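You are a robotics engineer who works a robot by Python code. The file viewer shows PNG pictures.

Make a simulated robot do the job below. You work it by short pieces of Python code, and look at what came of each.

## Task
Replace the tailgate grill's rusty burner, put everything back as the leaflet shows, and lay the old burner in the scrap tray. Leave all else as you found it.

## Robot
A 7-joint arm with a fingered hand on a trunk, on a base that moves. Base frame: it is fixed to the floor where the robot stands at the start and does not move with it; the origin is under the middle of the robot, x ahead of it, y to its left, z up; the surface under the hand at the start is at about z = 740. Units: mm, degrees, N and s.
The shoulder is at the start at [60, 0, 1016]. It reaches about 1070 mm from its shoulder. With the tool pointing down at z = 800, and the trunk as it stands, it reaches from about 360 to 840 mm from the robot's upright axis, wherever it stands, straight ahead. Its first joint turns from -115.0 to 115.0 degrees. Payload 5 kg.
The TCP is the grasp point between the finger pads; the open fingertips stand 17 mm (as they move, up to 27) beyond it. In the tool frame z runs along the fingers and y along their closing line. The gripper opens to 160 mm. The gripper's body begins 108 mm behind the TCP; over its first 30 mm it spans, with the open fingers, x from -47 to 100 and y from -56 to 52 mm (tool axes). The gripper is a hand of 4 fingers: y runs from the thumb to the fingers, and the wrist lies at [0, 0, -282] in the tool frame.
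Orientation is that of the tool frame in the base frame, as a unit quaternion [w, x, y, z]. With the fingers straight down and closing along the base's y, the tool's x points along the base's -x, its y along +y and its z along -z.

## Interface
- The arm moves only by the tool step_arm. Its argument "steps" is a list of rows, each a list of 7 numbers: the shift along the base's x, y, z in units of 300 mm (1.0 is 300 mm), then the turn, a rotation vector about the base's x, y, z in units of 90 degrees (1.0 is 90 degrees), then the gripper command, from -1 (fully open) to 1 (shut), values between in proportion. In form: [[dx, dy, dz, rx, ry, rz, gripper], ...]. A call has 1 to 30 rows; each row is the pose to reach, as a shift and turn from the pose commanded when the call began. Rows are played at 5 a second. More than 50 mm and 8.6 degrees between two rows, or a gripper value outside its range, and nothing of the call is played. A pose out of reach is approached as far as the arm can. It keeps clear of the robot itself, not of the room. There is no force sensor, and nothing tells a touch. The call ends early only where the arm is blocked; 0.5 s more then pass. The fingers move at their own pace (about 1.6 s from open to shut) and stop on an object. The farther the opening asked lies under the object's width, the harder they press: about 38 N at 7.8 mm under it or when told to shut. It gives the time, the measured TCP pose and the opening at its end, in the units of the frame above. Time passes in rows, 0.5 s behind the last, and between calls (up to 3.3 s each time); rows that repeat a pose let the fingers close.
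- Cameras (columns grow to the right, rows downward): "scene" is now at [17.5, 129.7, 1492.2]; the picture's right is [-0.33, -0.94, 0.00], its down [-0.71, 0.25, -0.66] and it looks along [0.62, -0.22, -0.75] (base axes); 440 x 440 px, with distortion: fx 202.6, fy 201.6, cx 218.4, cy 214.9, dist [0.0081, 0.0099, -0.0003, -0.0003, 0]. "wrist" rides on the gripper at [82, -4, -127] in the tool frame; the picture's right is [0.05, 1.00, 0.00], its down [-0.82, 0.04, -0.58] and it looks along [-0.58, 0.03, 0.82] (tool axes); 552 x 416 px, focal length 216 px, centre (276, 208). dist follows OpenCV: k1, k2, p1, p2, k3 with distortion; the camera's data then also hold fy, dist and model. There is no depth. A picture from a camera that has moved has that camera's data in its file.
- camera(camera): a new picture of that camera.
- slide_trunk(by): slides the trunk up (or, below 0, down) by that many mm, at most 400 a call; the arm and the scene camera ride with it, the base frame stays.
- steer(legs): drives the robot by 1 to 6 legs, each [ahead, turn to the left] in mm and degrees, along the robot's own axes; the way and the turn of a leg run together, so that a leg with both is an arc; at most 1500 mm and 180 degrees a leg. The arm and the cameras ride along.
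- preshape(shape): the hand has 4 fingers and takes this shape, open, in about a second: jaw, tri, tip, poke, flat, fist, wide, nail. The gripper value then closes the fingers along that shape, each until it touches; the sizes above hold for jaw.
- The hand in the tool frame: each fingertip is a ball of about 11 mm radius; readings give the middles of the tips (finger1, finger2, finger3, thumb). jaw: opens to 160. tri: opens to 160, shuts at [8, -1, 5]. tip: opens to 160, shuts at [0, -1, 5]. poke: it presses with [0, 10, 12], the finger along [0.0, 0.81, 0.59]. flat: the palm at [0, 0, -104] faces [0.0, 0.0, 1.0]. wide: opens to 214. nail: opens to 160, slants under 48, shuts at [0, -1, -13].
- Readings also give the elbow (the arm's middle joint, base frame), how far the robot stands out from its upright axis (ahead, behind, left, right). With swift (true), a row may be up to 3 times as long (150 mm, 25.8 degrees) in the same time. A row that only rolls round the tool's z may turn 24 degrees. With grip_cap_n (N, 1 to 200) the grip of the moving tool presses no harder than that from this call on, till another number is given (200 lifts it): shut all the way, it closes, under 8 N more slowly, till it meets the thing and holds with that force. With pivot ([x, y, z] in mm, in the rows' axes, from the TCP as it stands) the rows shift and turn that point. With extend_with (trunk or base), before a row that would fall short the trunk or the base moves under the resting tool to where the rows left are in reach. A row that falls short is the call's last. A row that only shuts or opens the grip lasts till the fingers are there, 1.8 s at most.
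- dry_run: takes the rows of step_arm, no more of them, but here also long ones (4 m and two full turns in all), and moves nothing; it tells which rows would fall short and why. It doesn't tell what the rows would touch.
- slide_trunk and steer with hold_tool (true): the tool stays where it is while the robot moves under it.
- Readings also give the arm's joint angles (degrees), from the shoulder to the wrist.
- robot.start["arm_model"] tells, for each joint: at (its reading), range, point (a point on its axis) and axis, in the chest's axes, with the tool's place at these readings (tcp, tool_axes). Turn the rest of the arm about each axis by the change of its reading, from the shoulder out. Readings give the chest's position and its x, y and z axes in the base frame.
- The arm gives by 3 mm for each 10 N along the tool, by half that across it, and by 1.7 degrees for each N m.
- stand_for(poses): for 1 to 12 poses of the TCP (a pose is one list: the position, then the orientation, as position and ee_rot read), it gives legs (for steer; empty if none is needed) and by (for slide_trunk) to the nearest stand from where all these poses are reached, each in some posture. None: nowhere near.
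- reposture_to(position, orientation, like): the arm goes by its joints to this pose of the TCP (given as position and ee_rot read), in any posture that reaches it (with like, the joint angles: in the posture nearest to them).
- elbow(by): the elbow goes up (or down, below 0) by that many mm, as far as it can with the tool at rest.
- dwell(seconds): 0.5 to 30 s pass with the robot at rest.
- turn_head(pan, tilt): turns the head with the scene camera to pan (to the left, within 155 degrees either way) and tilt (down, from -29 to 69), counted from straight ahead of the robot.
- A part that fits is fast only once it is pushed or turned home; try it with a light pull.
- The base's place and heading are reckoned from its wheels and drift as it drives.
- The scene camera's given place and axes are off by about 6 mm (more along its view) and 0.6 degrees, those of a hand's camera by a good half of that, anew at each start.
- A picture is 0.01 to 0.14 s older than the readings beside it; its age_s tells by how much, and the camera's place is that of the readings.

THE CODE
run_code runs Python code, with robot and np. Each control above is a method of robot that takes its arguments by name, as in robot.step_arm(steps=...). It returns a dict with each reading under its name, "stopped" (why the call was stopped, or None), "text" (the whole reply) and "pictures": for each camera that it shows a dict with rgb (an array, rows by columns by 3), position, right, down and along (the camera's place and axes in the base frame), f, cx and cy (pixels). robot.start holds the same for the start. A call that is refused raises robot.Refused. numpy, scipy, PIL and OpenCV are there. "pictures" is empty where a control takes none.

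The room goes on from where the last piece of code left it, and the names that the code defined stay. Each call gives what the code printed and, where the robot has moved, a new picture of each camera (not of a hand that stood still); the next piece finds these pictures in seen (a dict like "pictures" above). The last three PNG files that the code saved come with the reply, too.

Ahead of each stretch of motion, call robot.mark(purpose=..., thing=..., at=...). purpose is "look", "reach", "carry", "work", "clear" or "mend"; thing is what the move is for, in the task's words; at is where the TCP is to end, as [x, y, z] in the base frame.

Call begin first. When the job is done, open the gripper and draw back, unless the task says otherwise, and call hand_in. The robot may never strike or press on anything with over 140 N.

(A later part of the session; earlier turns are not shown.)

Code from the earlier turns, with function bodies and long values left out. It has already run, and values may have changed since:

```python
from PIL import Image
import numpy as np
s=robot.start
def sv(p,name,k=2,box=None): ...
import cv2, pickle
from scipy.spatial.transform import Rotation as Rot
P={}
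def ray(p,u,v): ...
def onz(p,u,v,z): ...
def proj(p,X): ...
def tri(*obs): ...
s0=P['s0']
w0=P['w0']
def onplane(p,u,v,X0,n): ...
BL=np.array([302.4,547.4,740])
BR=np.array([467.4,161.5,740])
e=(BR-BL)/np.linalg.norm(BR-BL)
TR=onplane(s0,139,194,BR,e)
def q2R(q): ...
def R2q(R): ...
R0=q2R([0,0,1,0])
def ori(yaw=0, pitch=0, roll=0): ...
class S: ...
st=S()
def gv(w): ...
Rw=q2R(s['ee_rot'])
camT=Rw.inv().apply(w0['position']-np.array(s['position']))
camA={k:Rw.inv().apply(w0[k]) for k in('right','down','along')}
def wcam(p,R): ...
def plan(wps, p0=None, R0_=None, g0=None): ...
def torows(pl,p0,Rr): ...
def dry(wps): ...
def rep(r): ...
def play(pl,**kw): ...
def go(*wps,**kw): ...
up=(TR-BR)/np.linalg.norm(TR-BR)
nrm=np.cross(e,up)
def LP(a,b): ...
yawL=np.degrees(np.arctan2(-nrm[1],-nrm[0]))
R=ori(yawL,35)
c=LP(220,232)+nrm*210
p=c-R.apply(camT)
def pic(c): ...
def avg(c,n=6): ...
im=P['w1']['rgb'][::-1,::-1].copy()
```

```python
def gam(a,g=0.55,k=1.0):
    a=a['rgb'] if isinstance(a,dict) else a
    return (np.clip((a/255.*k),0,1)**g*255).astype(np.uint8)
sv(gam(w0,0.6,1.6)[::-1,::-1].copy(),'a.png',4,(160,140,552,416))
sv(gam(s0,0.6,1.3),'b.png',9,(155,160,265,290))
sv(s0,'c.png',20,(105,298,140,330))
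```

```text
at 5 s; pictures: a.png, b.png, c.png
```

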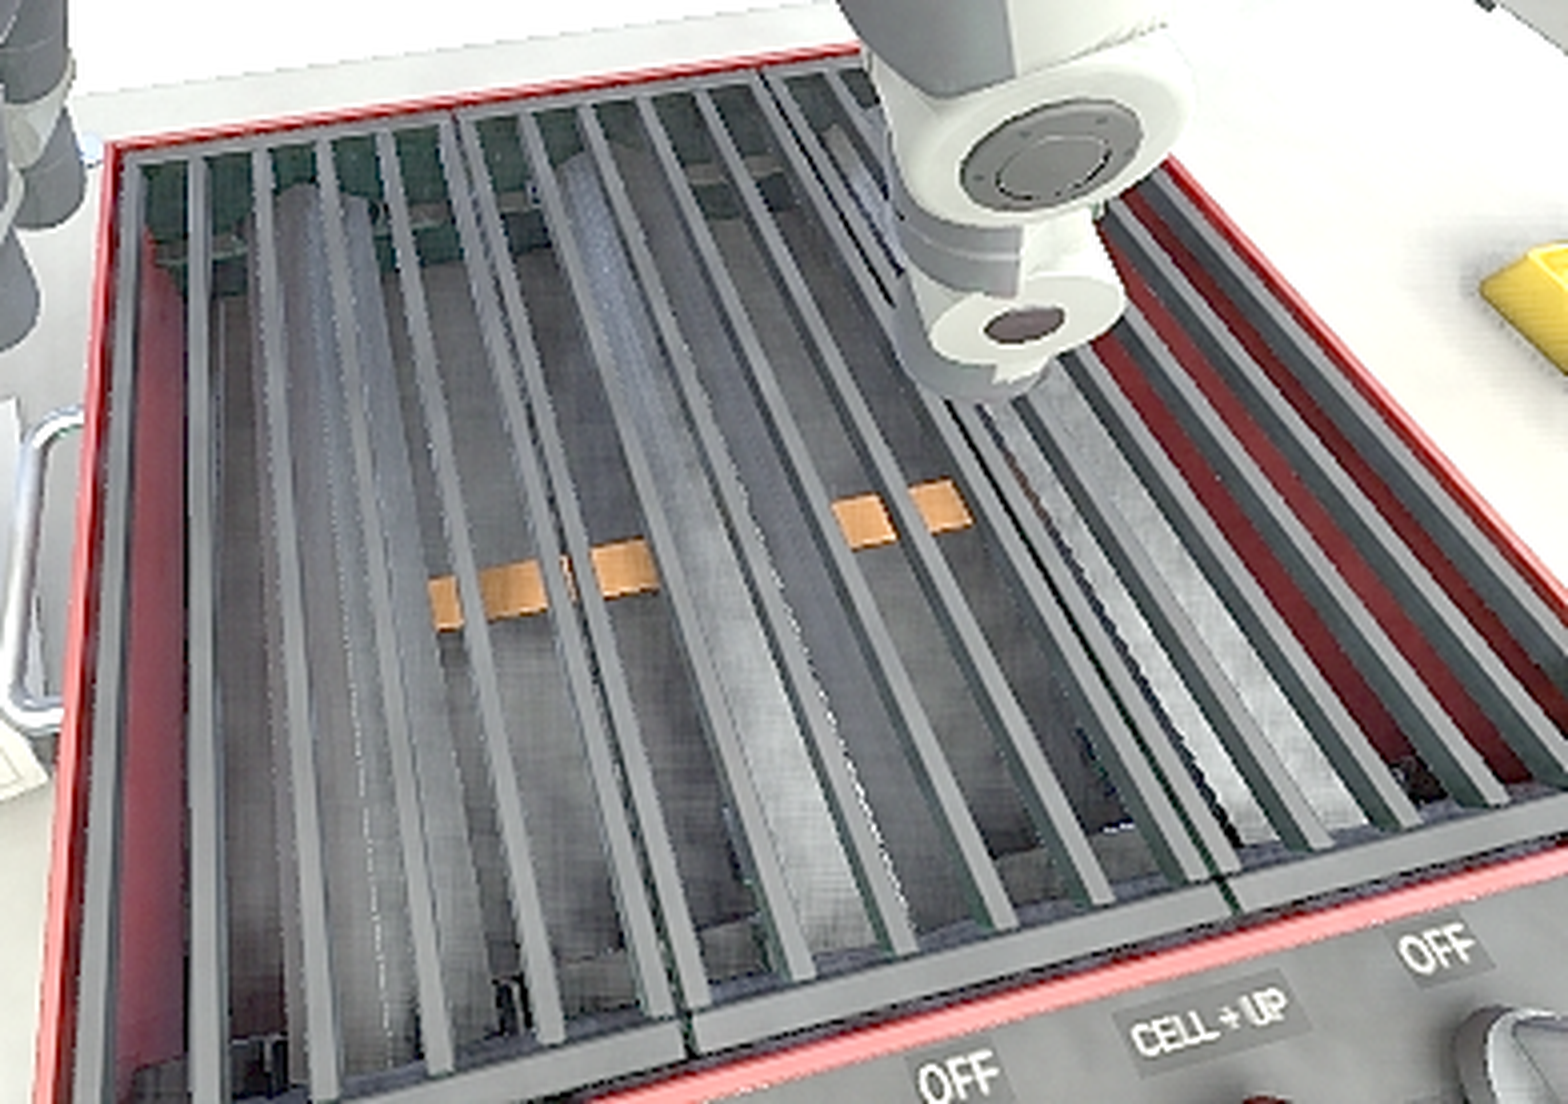

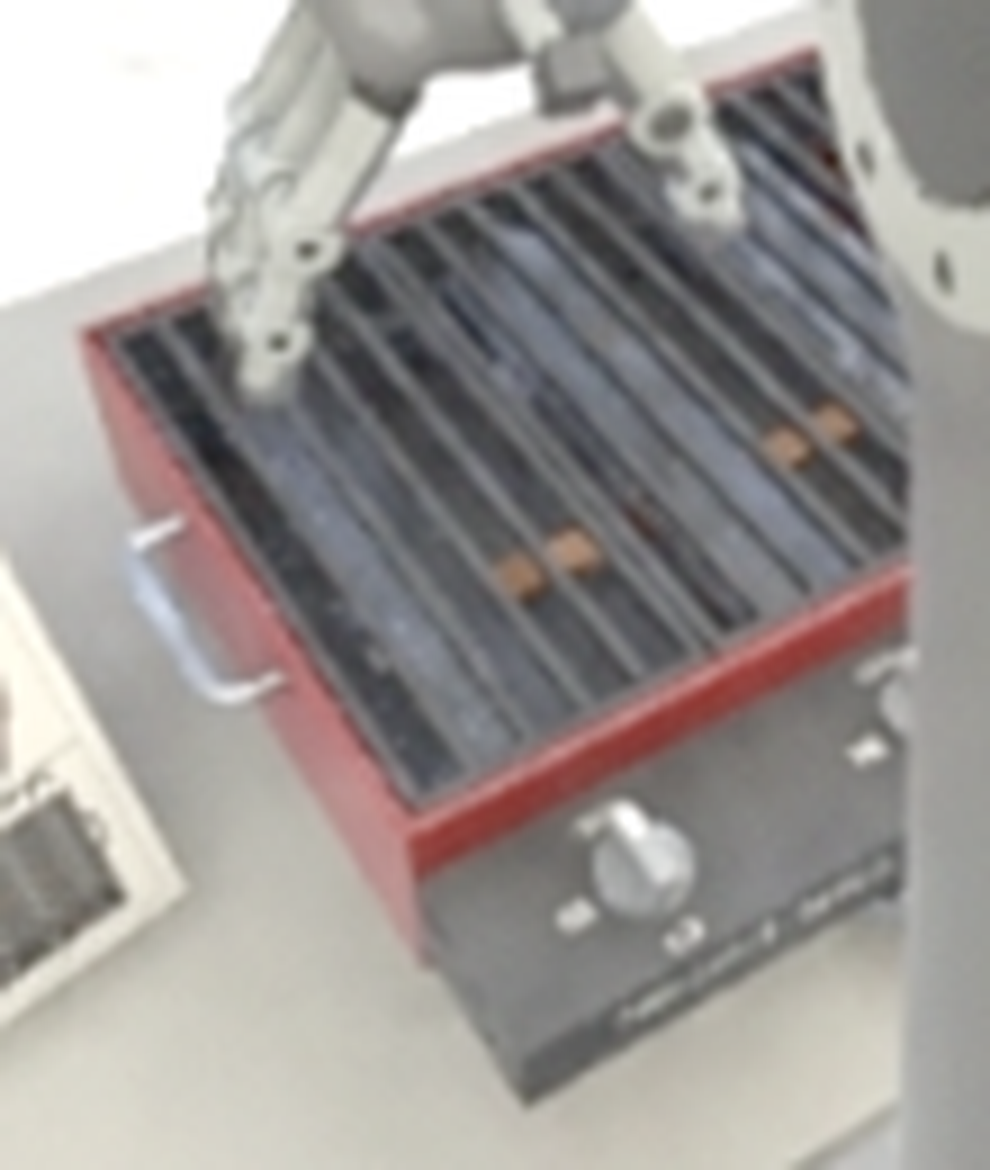

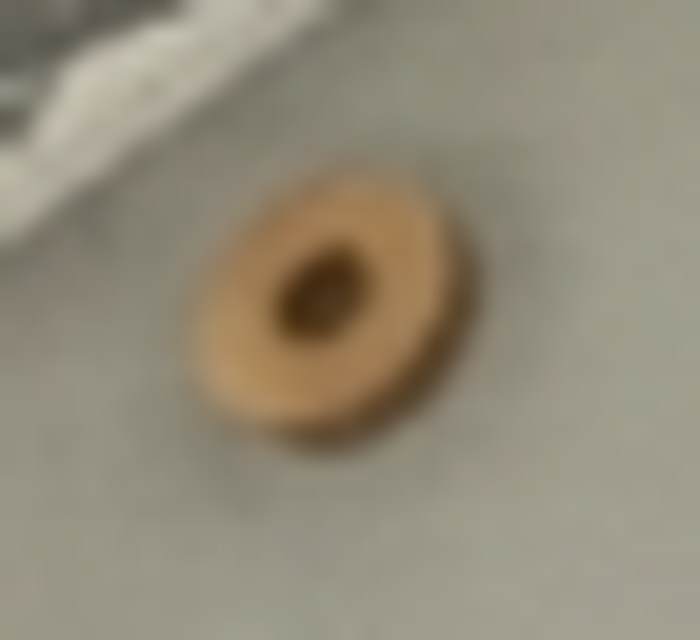

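```python
for n,uv in dict(BL=(366,239),FL=(383.5,0),FR=(0,66),gap1F=(219,13),gap2F=(84,48),gap1B=(279,249),gap2B=(201,260)).items(): print(n,onz(w0,*uv,903))
for n,uv in dict(BL=(164.3,196.5),FL=(200.7,251.5),BR=(246,165.5),FRm=(256,223)).items(): print(n,onz(s0,*uv,903))
robot.mark(purpose='look',thing='burners under the heat tents',at=[500,150,1020])
r=go(dict(p=[470,260,1015],R=ori(18,14)),dict(p=[500,150,1020],R=ori(11,0)))
P['w2']=avg('wrist',4)
sv(gam(P['w2'],0.65,1.3)[::-1,::-1].copy(),'a.png',4.5,(220,150,552,416))
```

```text
BL [683.6 144.2 903. ]
FL [405.1  77.  903. ]
FR [ 471.3 -286.5  903. ]
gap1F [420.8 -65.7 903. ]
gap2F [ 452.4 -196.7  903. ]
gap1B [713.8   4.9 903. ]
gap2B [ 748.1 -130.2  903. ]
BL [676.6 141.3 903. ]
FL [370.1  69.8 903. ]
BR [ 766.8 -273.9  903. ]
FRm [ 420.7 -158.8  903. ]
t 6.8 pos [ 500.6  152.3 1019.2] err [ 0.6  2.3 -0.8] rot err [-0.1  0.1 -0.1] w 160.0 stopped None q [-4.5, 6.6, 15.8, 103.3, -26.0, 83.5, -104.1]
at 7 s; pictures: scene, wrist, a.png
```

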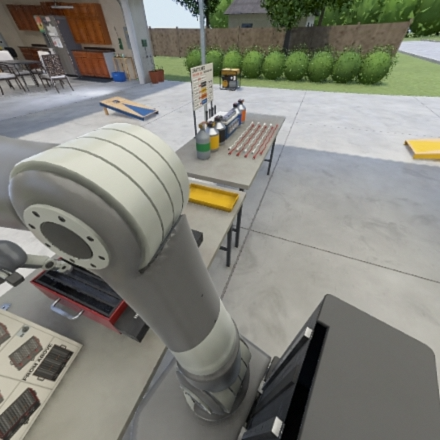

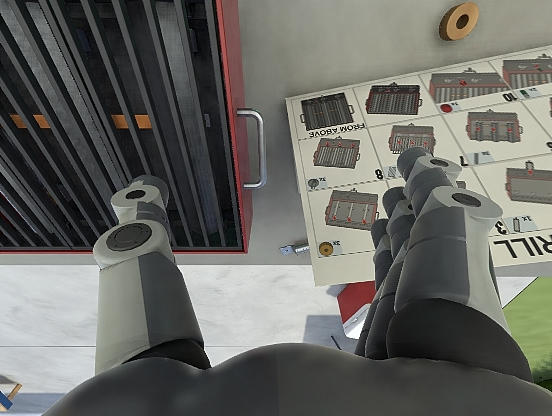

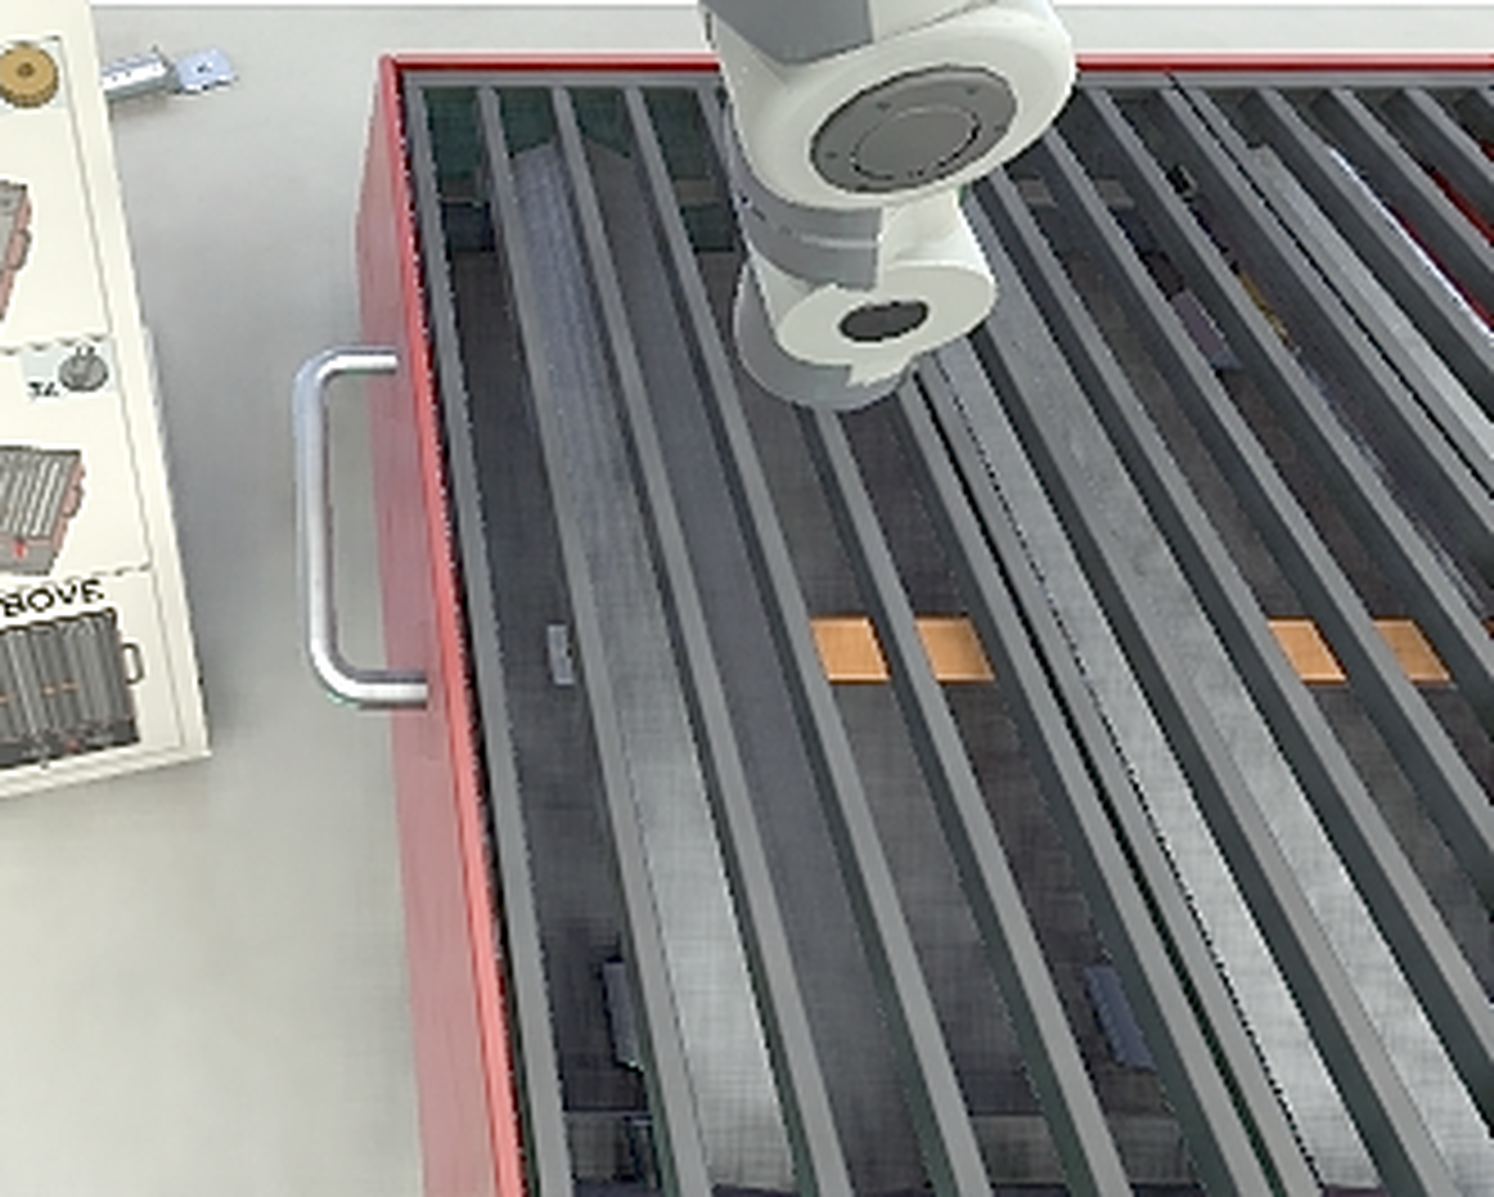

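```python
robot.mark(purpose='look',thing='rusty burner and free table space',at=[590,-320,1030])
r=go(dict(p=[590,-320,1030],R=ori(10.3,0)))
P['w3']=avg('wrist',4)
sv(gam(P['w3'],0.65,1.3)[::-1,::-1].copy(),'a.png',4.5,(0,150,330,416))
sv(gam(P['w2'],0.6,2)[::-1,::-1].copy(),'b.png',9,(430,160,552,310))
```

```text
t 9.7 pos [ 593.5 -323.7 1030.2] err [ 3.5 -3.7  0.2] rot err [-0.   0.2  0.3] w 160.0 stopped None q [29.3, 30.3, -3.1, 68.0, -28.4, 98.2, -162.7]
at 10 s; pictures: scene, wrist, a.png, b.png
```

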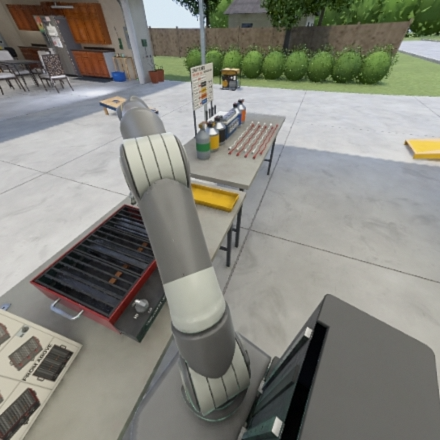

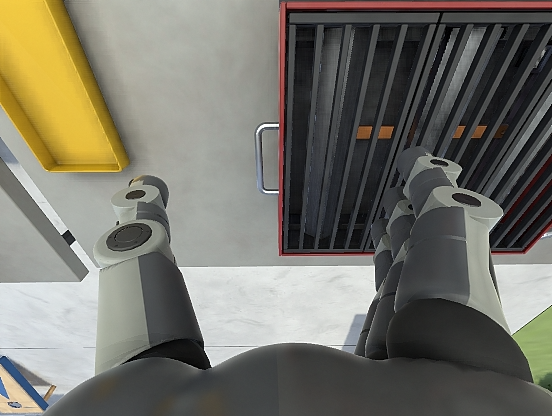

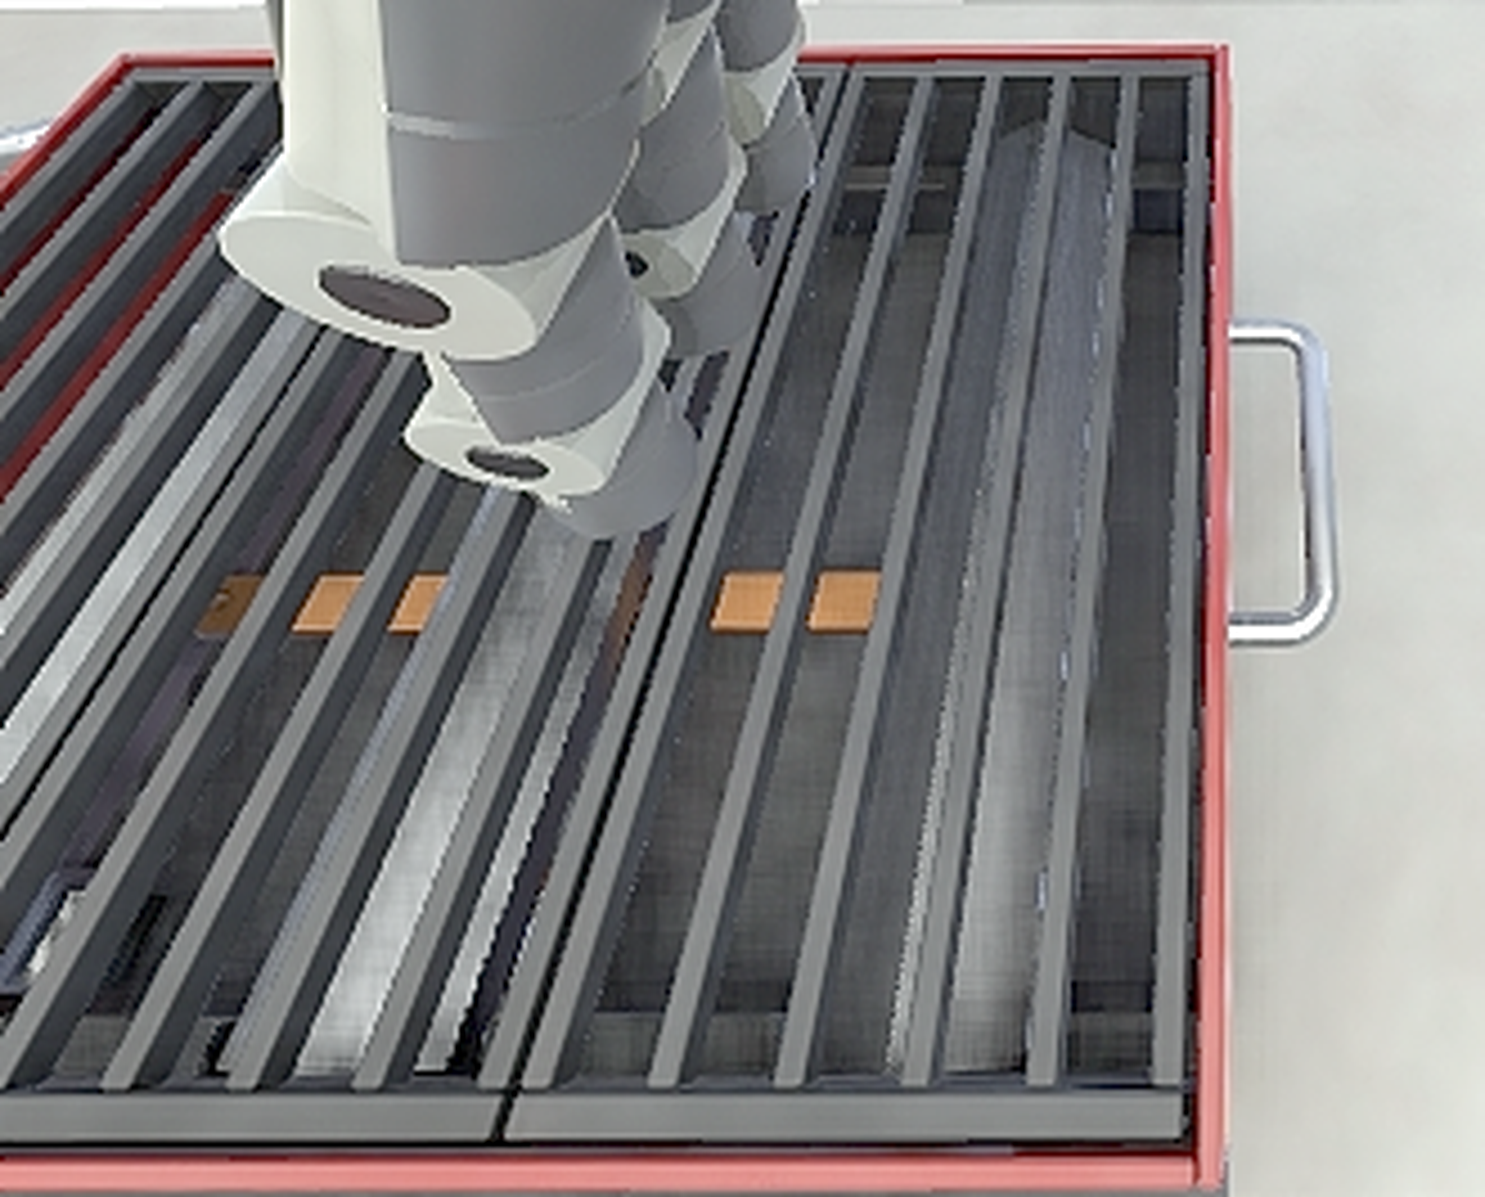

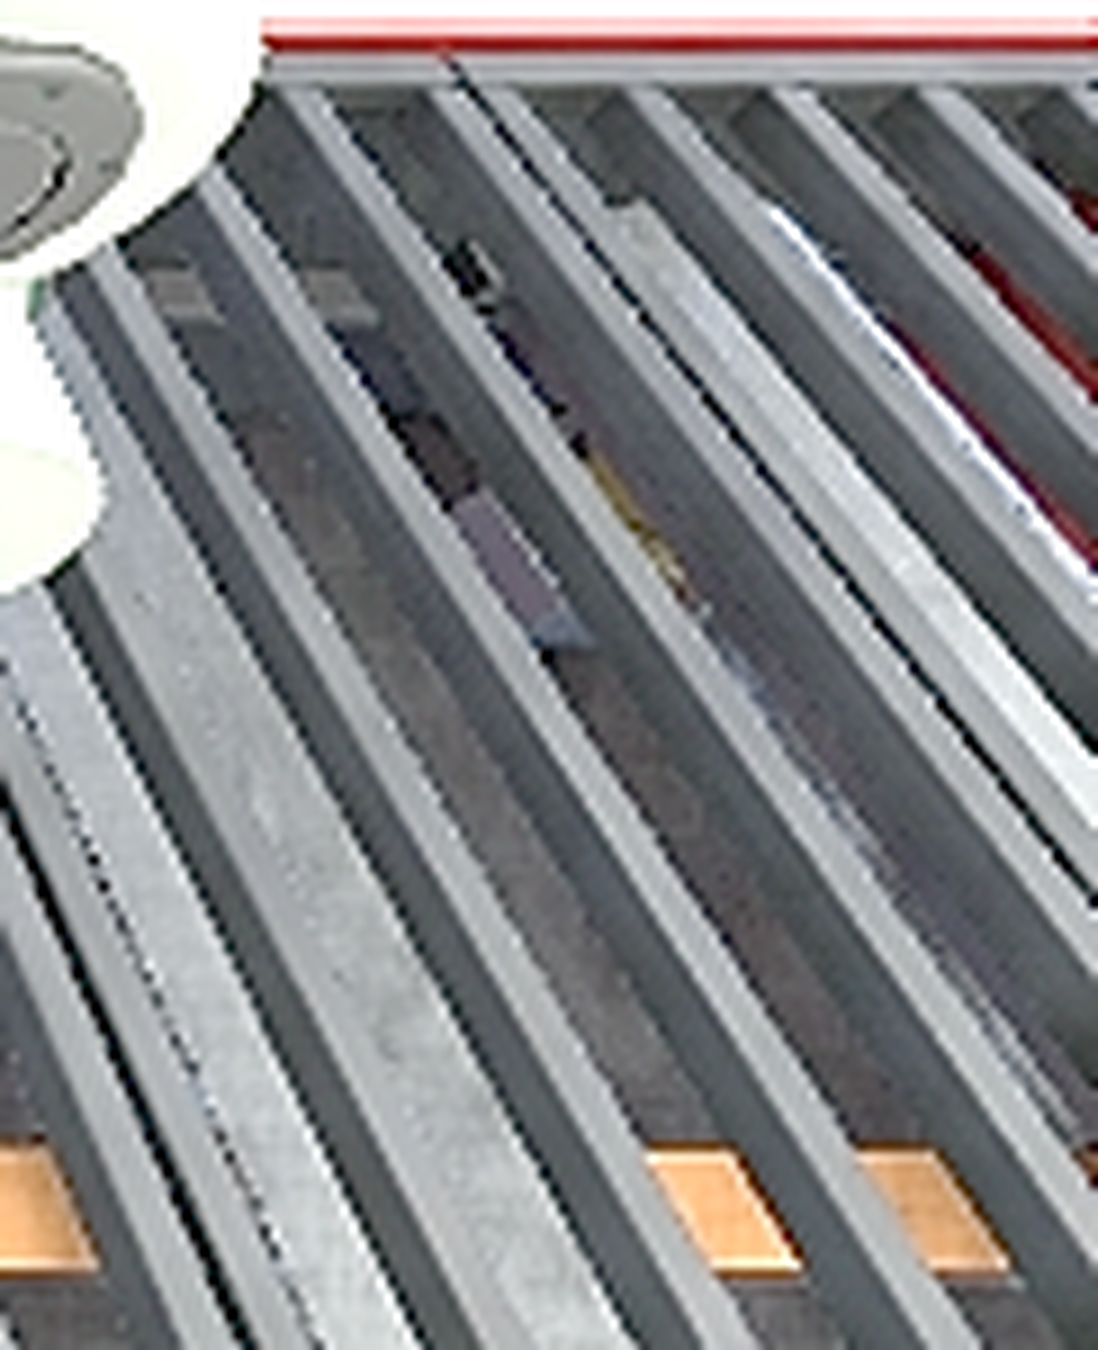

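```python
w2=P['w2'];w3=P['w3']
print('BL',tri((w0,365.75,240.25),(w2,247.1,253.8),(w3,524.9,253.6)))
P['s3']=avg('scene',8);s3=P['s3']
for z in (900,904,908): print(z,onz(w3,279.1,256,z),onz(w3,280.4,3.1,z),onz(w3,524.9,253.6,z),onz(w2,247.1,253.8,z))
from PIL import ImageDraw
V={}
def view(name,p,box=None,k=4,g=0.7,gain=1.2,flip=None):
    a=gam(p,g,gain);H,W=a.shape[:2]
    if flip is None: flip=(W==552)
    if flip: a=a[::-1,::-1].copy()
    box=box or (0,0,W,H)
    sv(a,name+'.png',k,box);V[name]=(p,box,k,flip,W,H)
def px(name,x,y):
    p,box,k,flip,W,H=V[name];u=box[0]+x/k;v=box[1]+y/k
    if flip:u,v=W-u,H-v
    return p,u,v
view('a',s3,(20,190,180,350),8,0.6,1.4)
view('b',w3,(0,215,200,400),7,0.6,2.0)
```

```text
BL (array([691.1, 148.2, 897.1]), [0.6, 2.6, 3.1])
900 [ 789.7 -271.4  900. ] [ 477.7 -347.8  900. ] [685.5 138.2 900. ] [691.6 148.7 900. ]
904 [ 785.4 -272.5  904. ] [ 478.2 -347.7  904. ] [682.9 130.7 904. ] [687.2 148.5 904. ]
908 [ 781.2 -273.6  908. ] [ 478.8 -347.6  908. ] [680.2 123.3 908. ] [682.8 148.2 908. ]
at 10 s; pictures: a.png, b.png
```

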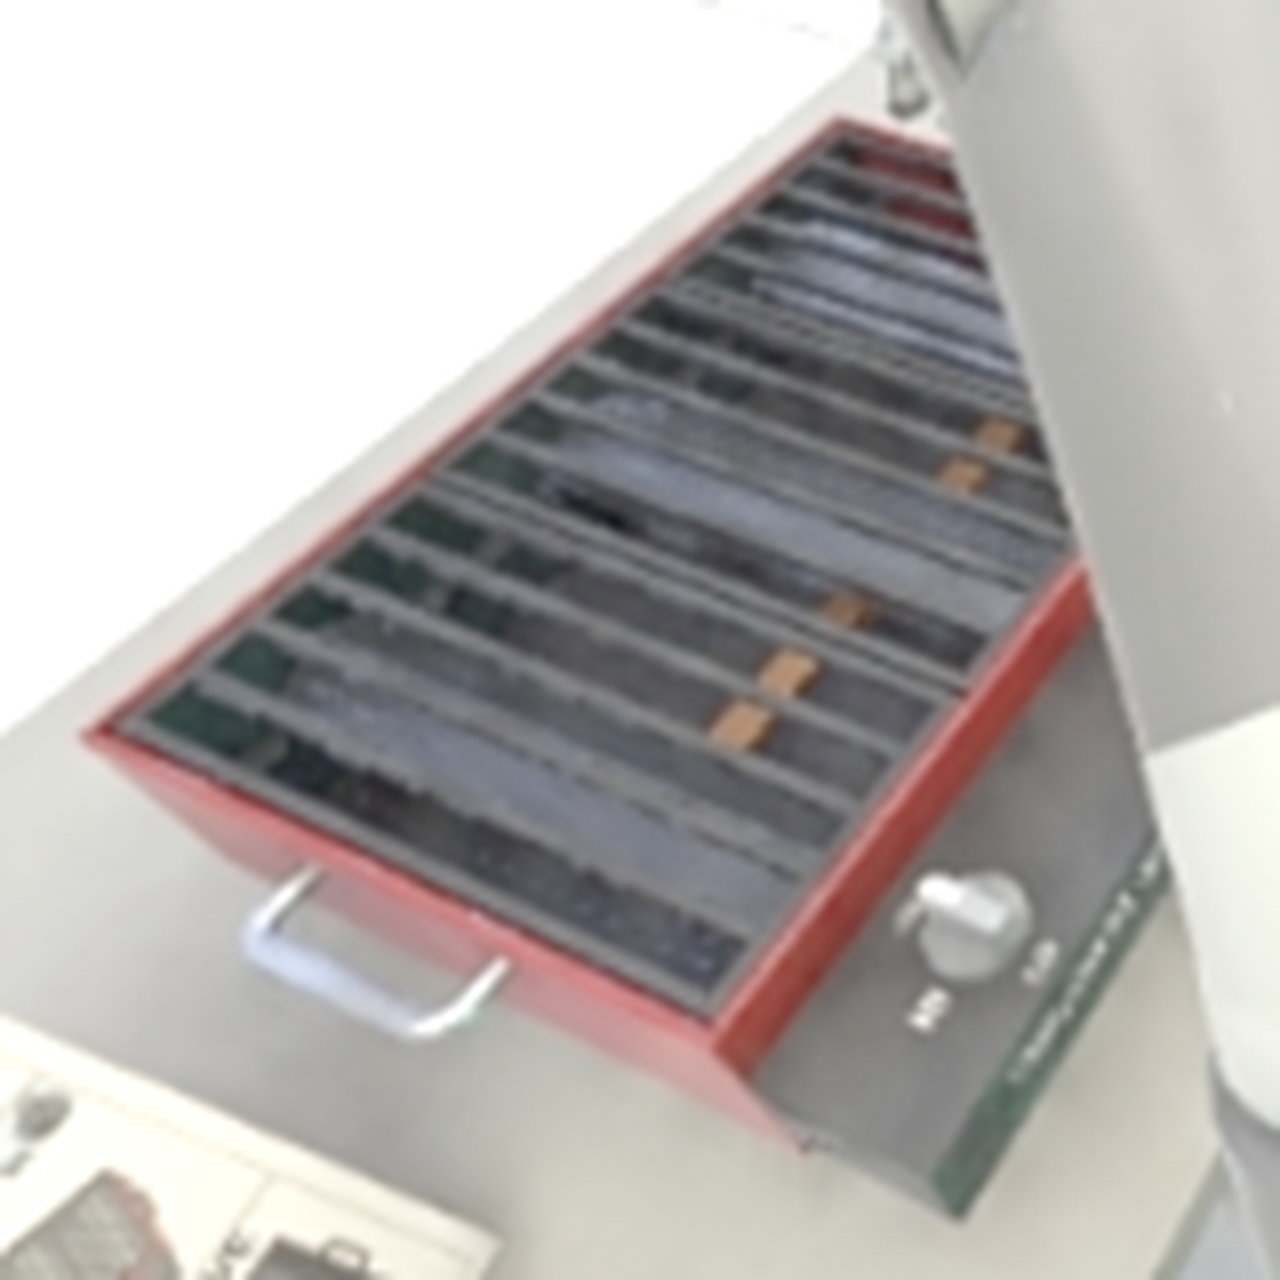

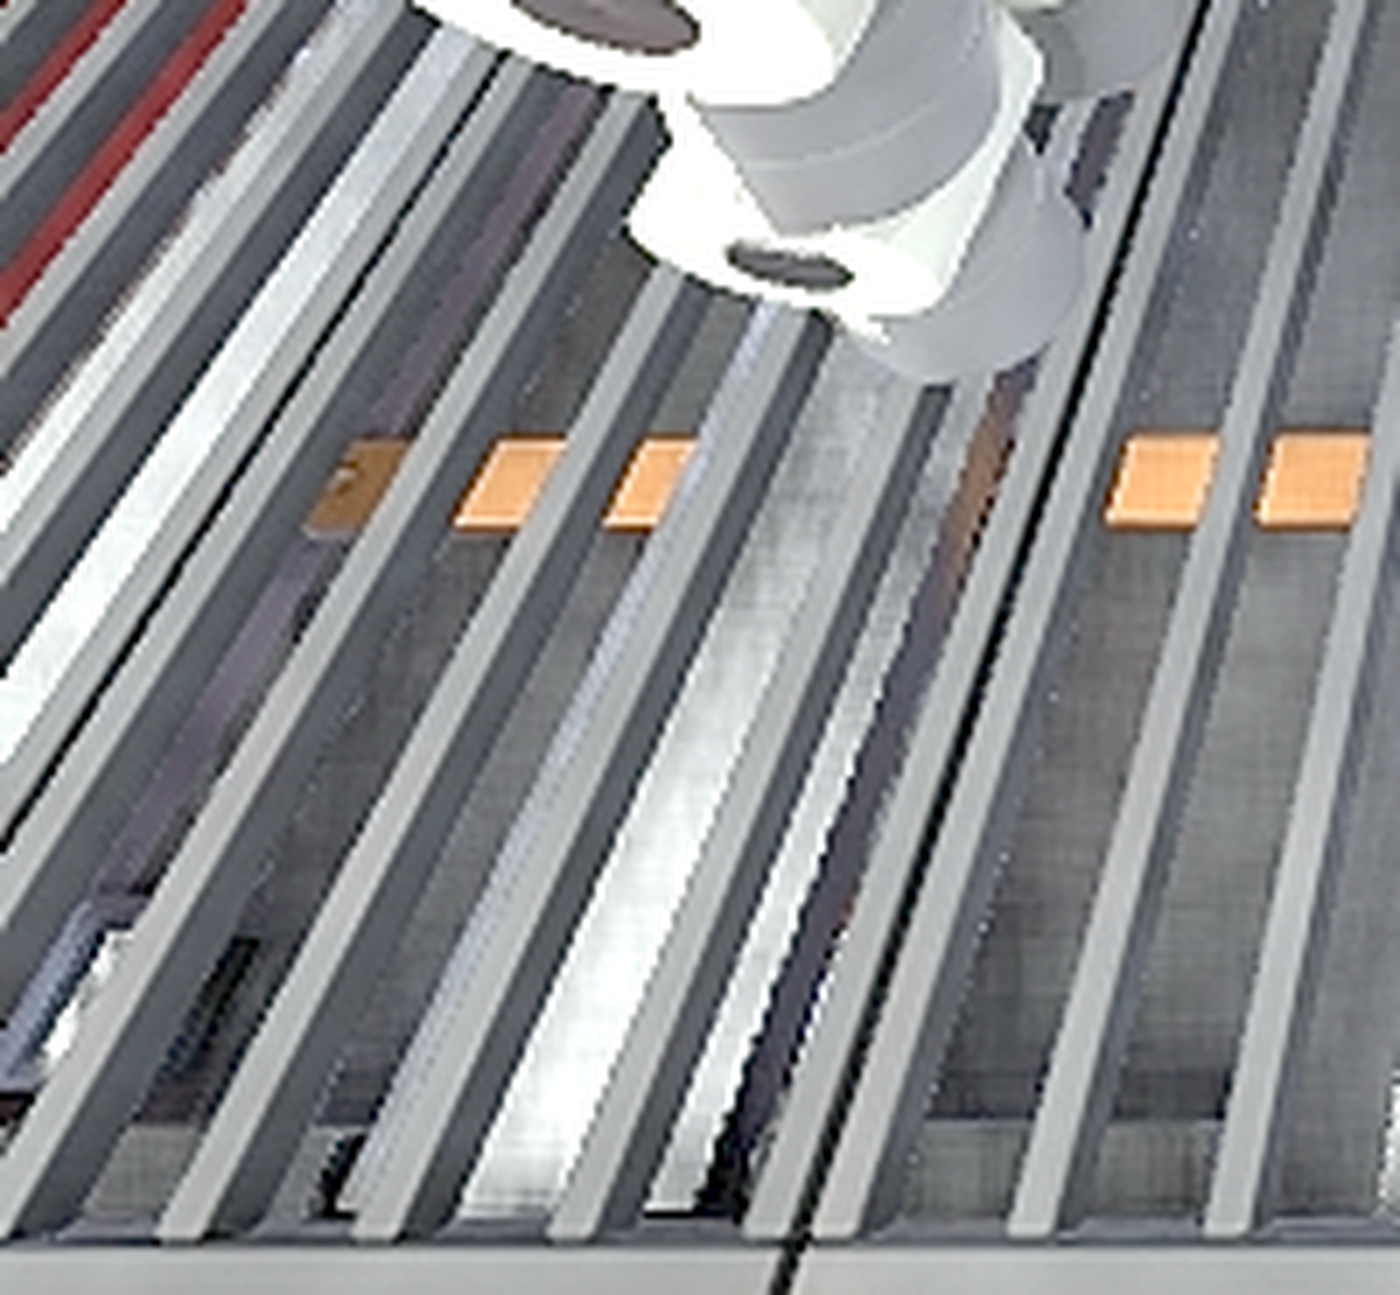

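```python
r=robot.camera(camera='wrist');print(r['text']);print({k:v for k,v in r['pictures']['wrist'].items() if k!='rgb'},w3['position'])
P['w3']=w3=avg('wrist',4)
TH=13.8;ga=np.array([np.cos(np.radians(TH)),np.sin(np.radians(TH)),0]);gb=np.array([-ga[1],ga[0],0]);G0=np.array([583.,-101.,0])
def G(a,b,z): return G0+ga*a+gb*b+np.array([0,0,z])
def iG(X): X=np.array(X,float)-G0;return np.array([X@ga,X@gb,X[2]])
def ortho(name,p,z,ar,br,k=3,g=0.7,gain=1.2,step=20,grid=True,marks=(),ret=False):
    A=np.arange(ar[1],ar[0],-1/k)-0.5/k;B=np.arange(br[1],br[0],-1/k)-0.5/k
    AA,BB=np.meshgrid(A,B,indexing='ij')
    X=G0+AA[...,None]*ga+BB[...,None]*gb+np.array([0,0,z])
    uv=proj(p,X.reshape(-1,3)).reshape(*AA.shape,2).astype(np.float32)-0.5
    o=cv2.remap(gam(p,g,gain),uv[...,0],uv[...,1],cv2.INTER_CUBIC)
    if ret: return o
    im=Image.fromarray(o);d=ImageDraw.Draw(im)
    for a in range(int(np.ceil(ar[0]/step))*step,int(ar[1])+1,step):
        y=(ar[1]-a)*k;d.line([(0,y),(8,y)],fill=(0,255,0));d.text((10,y-5),str(a),fill=(0,255,0))
        for b in range(int(np.ceil(br[0]/step))*step,int(br[1])+1,step):
            x=(br[1]-b)*k
            if grid: d.line([(x-2,y),(x+2,y)],fill=(0,255,0));d.line([(x,y-2),(x,y+2)],fill=(0,255,0))
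    for b in range(int(np.ceil(br[0]/step))*step,int(br[1])+1,step):
        x=(br[1]-b)*k;d.line([(x,0),(x,8)],fill=(0,255,0));d.text((x-8,10),str(b),fill=(0,255,0))
    for a,b in marks:
        x=(br[1]-b)*k;y=(ar[1]-a)*k;d.ellipse([x-4,y-4,x+4,y+4],outline=(255,0,255))
    if name: im.save(name+'.png')
    return im
ortho('a',w3,897,(-180,180),(-240,240));ortho('b',w0,897,(-180,180),(-240,240));ortho('c',w3,740,(-220,340),(-760,-200),k=2,step=40,g=1,gain=1)
```

```text
taken
{'position': array([ 515.1, -342.8, 1157.2]), 'right': array([-0.2,  1. ,  0. ]), 'down': array([0.8, 0.2, 0.6]), 'along': array([ 0.6,  0.1, -0.8]), 'f': 215.5, 'cx': 276.0, 'cy': 208.0, 'age_s': 0.095} [ 515.1 -342.8 1157.2]
at 10 s; pictures: a.png, b.png, c.png
```

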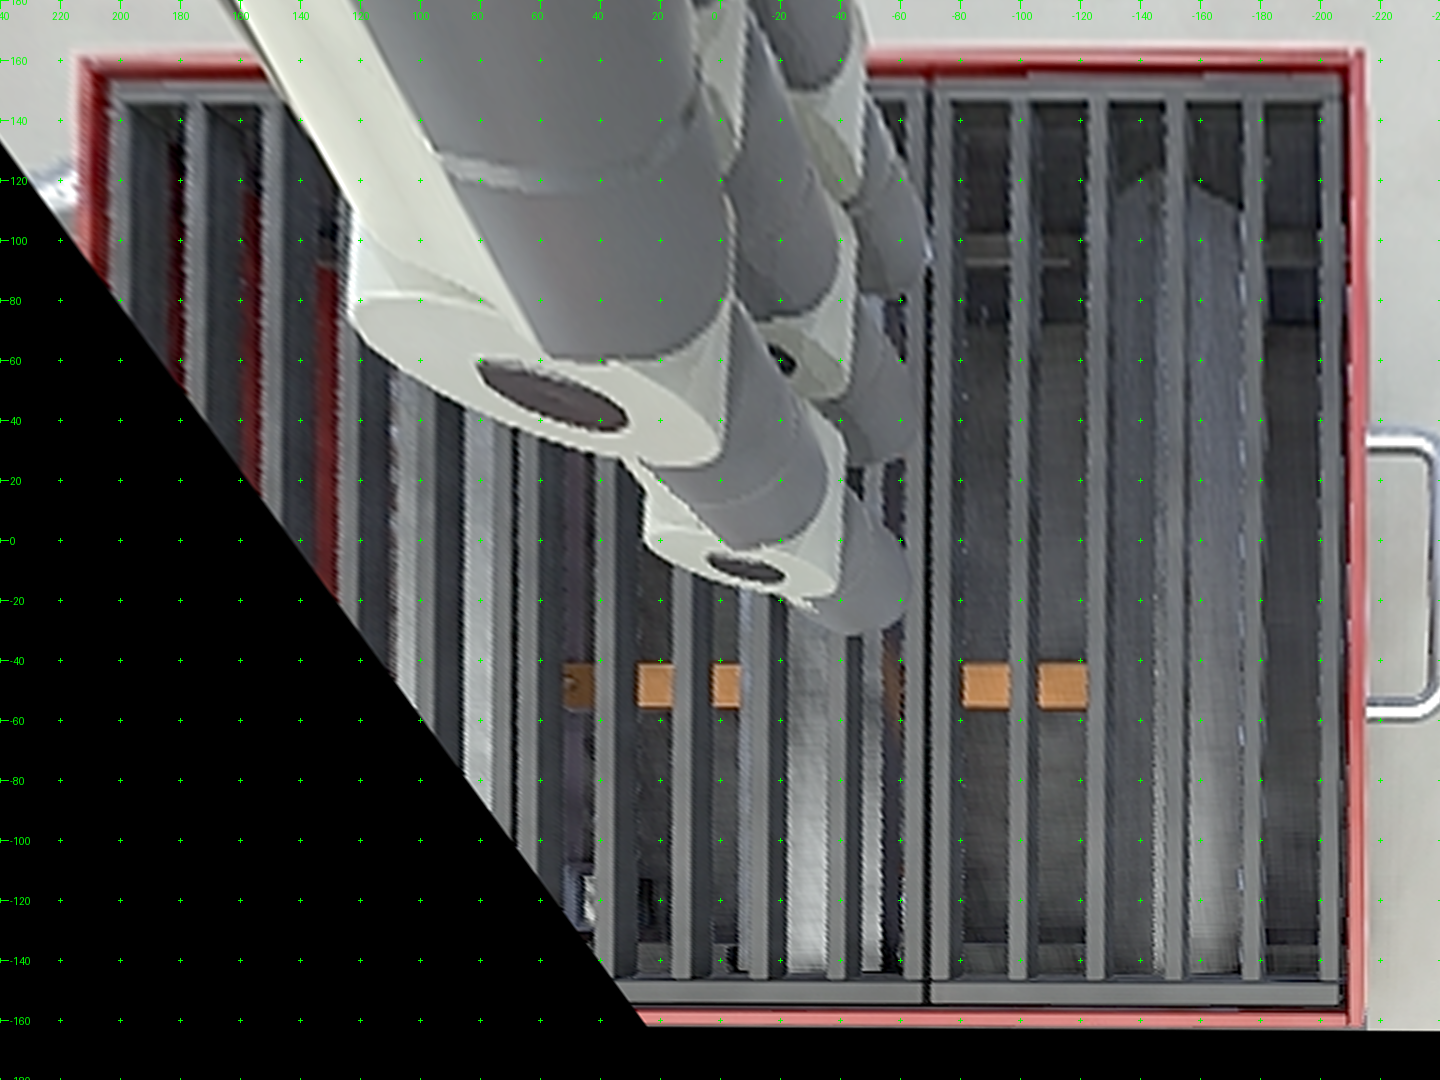

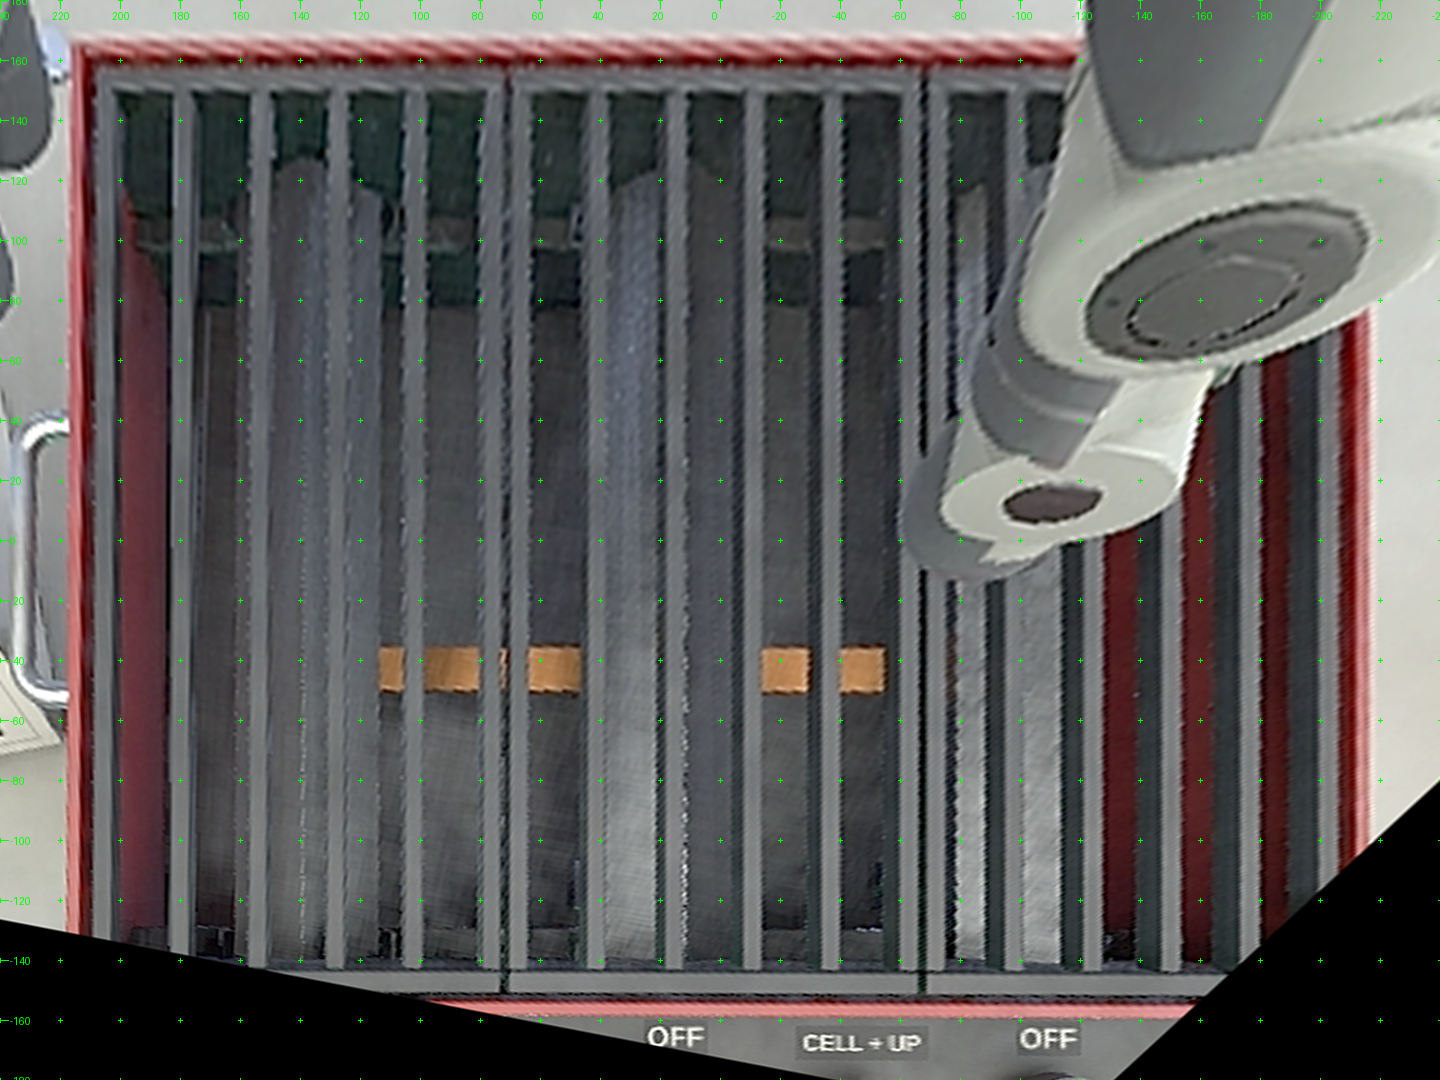

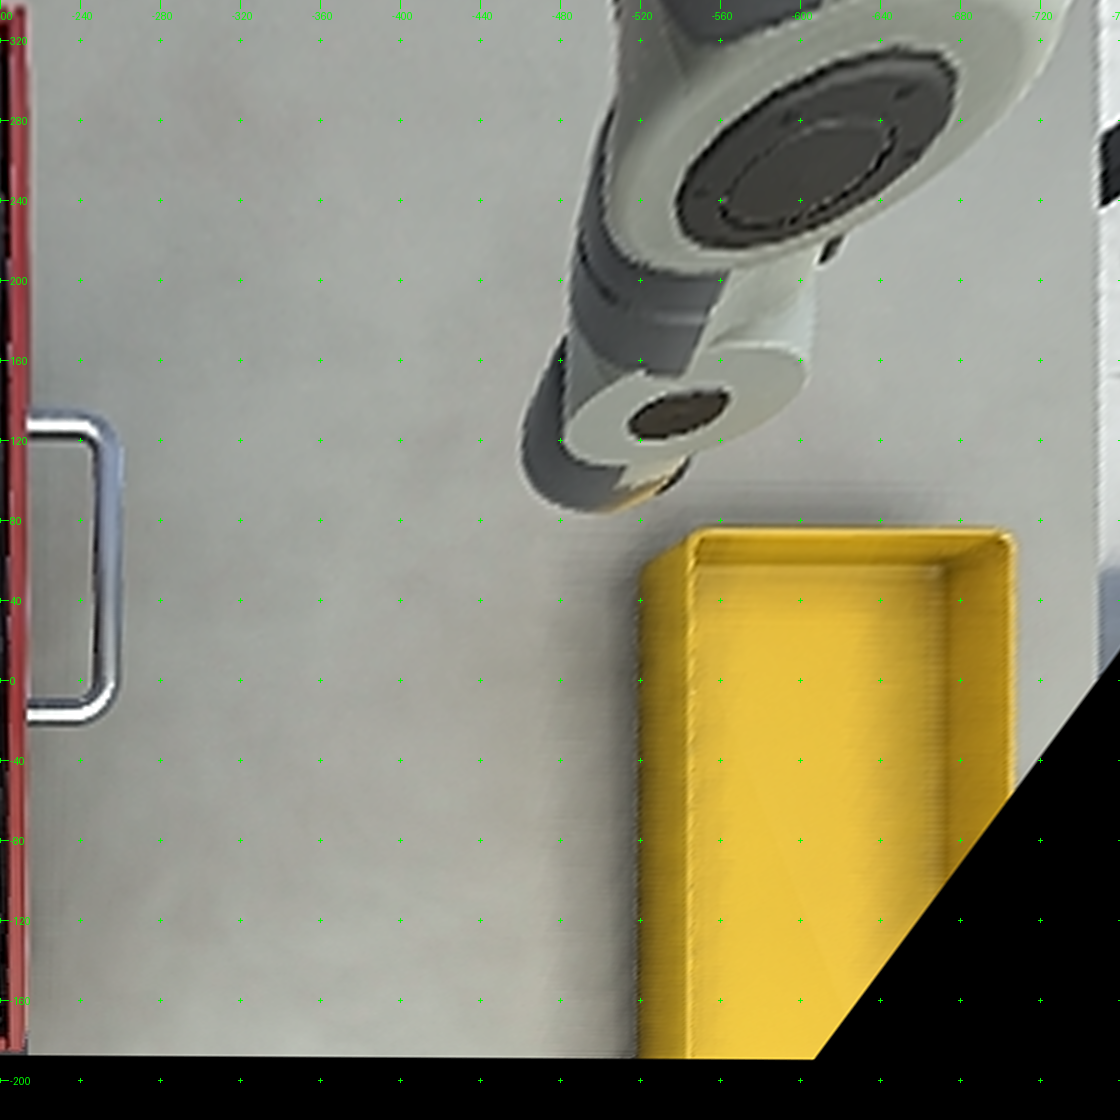

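```python
print(st.last['text'])
np.set_printoptions(suppress=True,precision=3,linewidth=160)
print(r.keys())
for n in ['w0','w1','w2','w3']: print(n,{k:v for k,v in P[n].items() if k!='rgb'})
print({k:v for k,v in seen['wrist'].items() if k!='rgb'})
print(camT,camA)
Rl=q2R(st.last['ee_rot']);print(Rl.inv().apply(w3['position']-np.array(st.last['position'])))
print(st.p)
np.set_printoptions(suppress=True,precision=1,linewidth=160)
```

```text
t: 9.7
position: [593.5, -323.7, 1030.2]
ee_rot: [-0.002, -0.092, 0.996, 0.0]
gripper_width: 160.0
shape: jaw
fingertips: [[29.3, 90.4, 5.7], [-0.3, 89.7, 5.6], [-29.5, 89.2, 6.6], [1.0, -92.7, 3.9]]
joint angles: [29.3, 30.3, -3.1, 68.0, -28.4, 98.2, -162.7]
elbow: [258.3, -117.1, 1329.7]
joints allow a turn about the tool's z of: [360.0, -10.0]
trunk travel left (down, up): [-625.0, 365.0]
robot x, y, heading: [0.4, 1.5, 0.4]
stands out: [659.0, 302.0, 345.0, 432.0]
chest position: [-0.3, 1.3, 1016.4]
chest axes: [[1.0, 0.0, 0.0002], [0.0, 1.0, -0.0005], [-0.0002, 0.0005, 1.0]]
head pan, tilt: [-54.9, 42.1]
dict_keys(['stopped', 'text', 'taken', 'pictures'])
w0 {'position': array([ 448.6,  -13.6, 1158.6]), 'right': array([-0.051,  0.999, -0.001]), 'down': array([0.815, 0.042, 0.579]), 'along': array([ 0.578,  0.029, -0.816]), 'f': 215.5, 'cx': 276.0, 'cy': 208.0, 'age_s': 0.083}
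w1 {'position': array([ 331.1,  319. , 1043.6]), 'right': array([-0.433,  0.901, -0.031]), 'down': array([0.293, 0.173, 0.941]), 'along': array([ 0.852,  0.399, -0.338]), 'f': 215.5, 'cx': 276.0, 'cy': 208.0, 'age_s': 0.068}
w2 {'position': array([ 422.4,  131.6, 1145.3]), 'right': array([-0.239,  0.971, -0.001]), 'down': array([0.793, 0.196, 0.577]), 'along': array([ 0.561,  0.137, -0.817]), 'f': 215.5, 'cx': 276.0, 'cy': 208.0, 'age_s': 0.07}
w3 {'position': array([ 515.1, -342.8, 1157.2]), 'right': array([-0.233,  0.973,  0.   ]), 'down': array([0.794, 0.19 , 0.577]), 'along': array([ 0.561,  0.135, -0.817]), 'f': 215.5, 'cx': 276.0, 'cy': 208.0, 'age_s': 0.095}
{'position': array([ 515.1, -342.8, 1157.2]), 'right': array([-0.233,  0.973,  0.   ]), 'down': array([0.794, 0.19 , 0.577]), 'along': array([ 0.561,  0.135, -0.817]), 'f': 215.5, 'cx': 276.0, 'cy': 208.0, 'age_s': 0.095}
[  80.    -4.  -125.8] {'right': array([0.051, 0.999, 0.001]), 'down': array([-0.815,  0.042, -0.579]), 'along': array([-0.578,  0.029,  0.816])}
[  81.077   -4.369 -126.68 ]
[ 590. -320. 1030.]
at 10 s; pictures: none, as the robot has not moved
```

```python
def sphere_outline(p,C,r,n=48):
    o=np.array(p['position']);d=C-o;L=np.linalg.norm(d);d/=L
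    u=np.cross(d,[0.3,0.5,0.8]);u/=np.linalg.norm(u);v=np.cross(d,u);rr=r*np.sqrt(1-(r/L)**2);c=C-d*r*r/L
    t=np.linspace(0,2*np.pi,n);return proj(p,c+rr*(np.outer(np.cos(t),u)+np.outer(np.sin(t),v)))
def draw(name,uvs,col=(255,0,255),line=True):
    p,box,k,flip,W,H=V[name];im=Image.open(name+'.png').convert('RGB');d=ImageDraw.Draw(im)
    for uv in uvs:
        uv=np.atleast_2d(uv).copy()
        if flip: uv=np.array([W,H])-uv
        xy=(uv-np.array(box[:2]))*k
        if line and len(xy)>1: d.line([tuple(q) for q in xy],fill=col)
        else:
            for q in xy: d.ellipse([q[0]-3,q[1]-3,q[0]+3,q[1]+3],outline=col)
    im.save(name+'.png')
camT=np.array([81.5,-4.1,-126.8])
tc=wcam([0,0,0],Rot.identity());tc['rgb']=P['w1']['rgb']
tips=np.array([[30,90.5,6],[0,90.5,6],[-30,90.5,6],[0.5,-92.8,4]])
view('a',tc,(60,130,220,290),7,0.7,1.3);draw('a',[sphere_outline(tc,t,11) for t in tips])
tc['rgb']=w3['rgb']
view('b',tc,(360,150,480,270),8,0.7,1.3);draw('b',[sphere_outline(tc,tips[3],11),sphere_outline(tc,tips[3],13)])
tc['rgb']=w2['rgb']
view('c',tc,(60,130,220,290),7,0.7,1.3);draw('c',[sphere_outline(tc,t,11) for t in tips])
```

```text
at 10 s; pictures: a.png, b.png, c.png
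```

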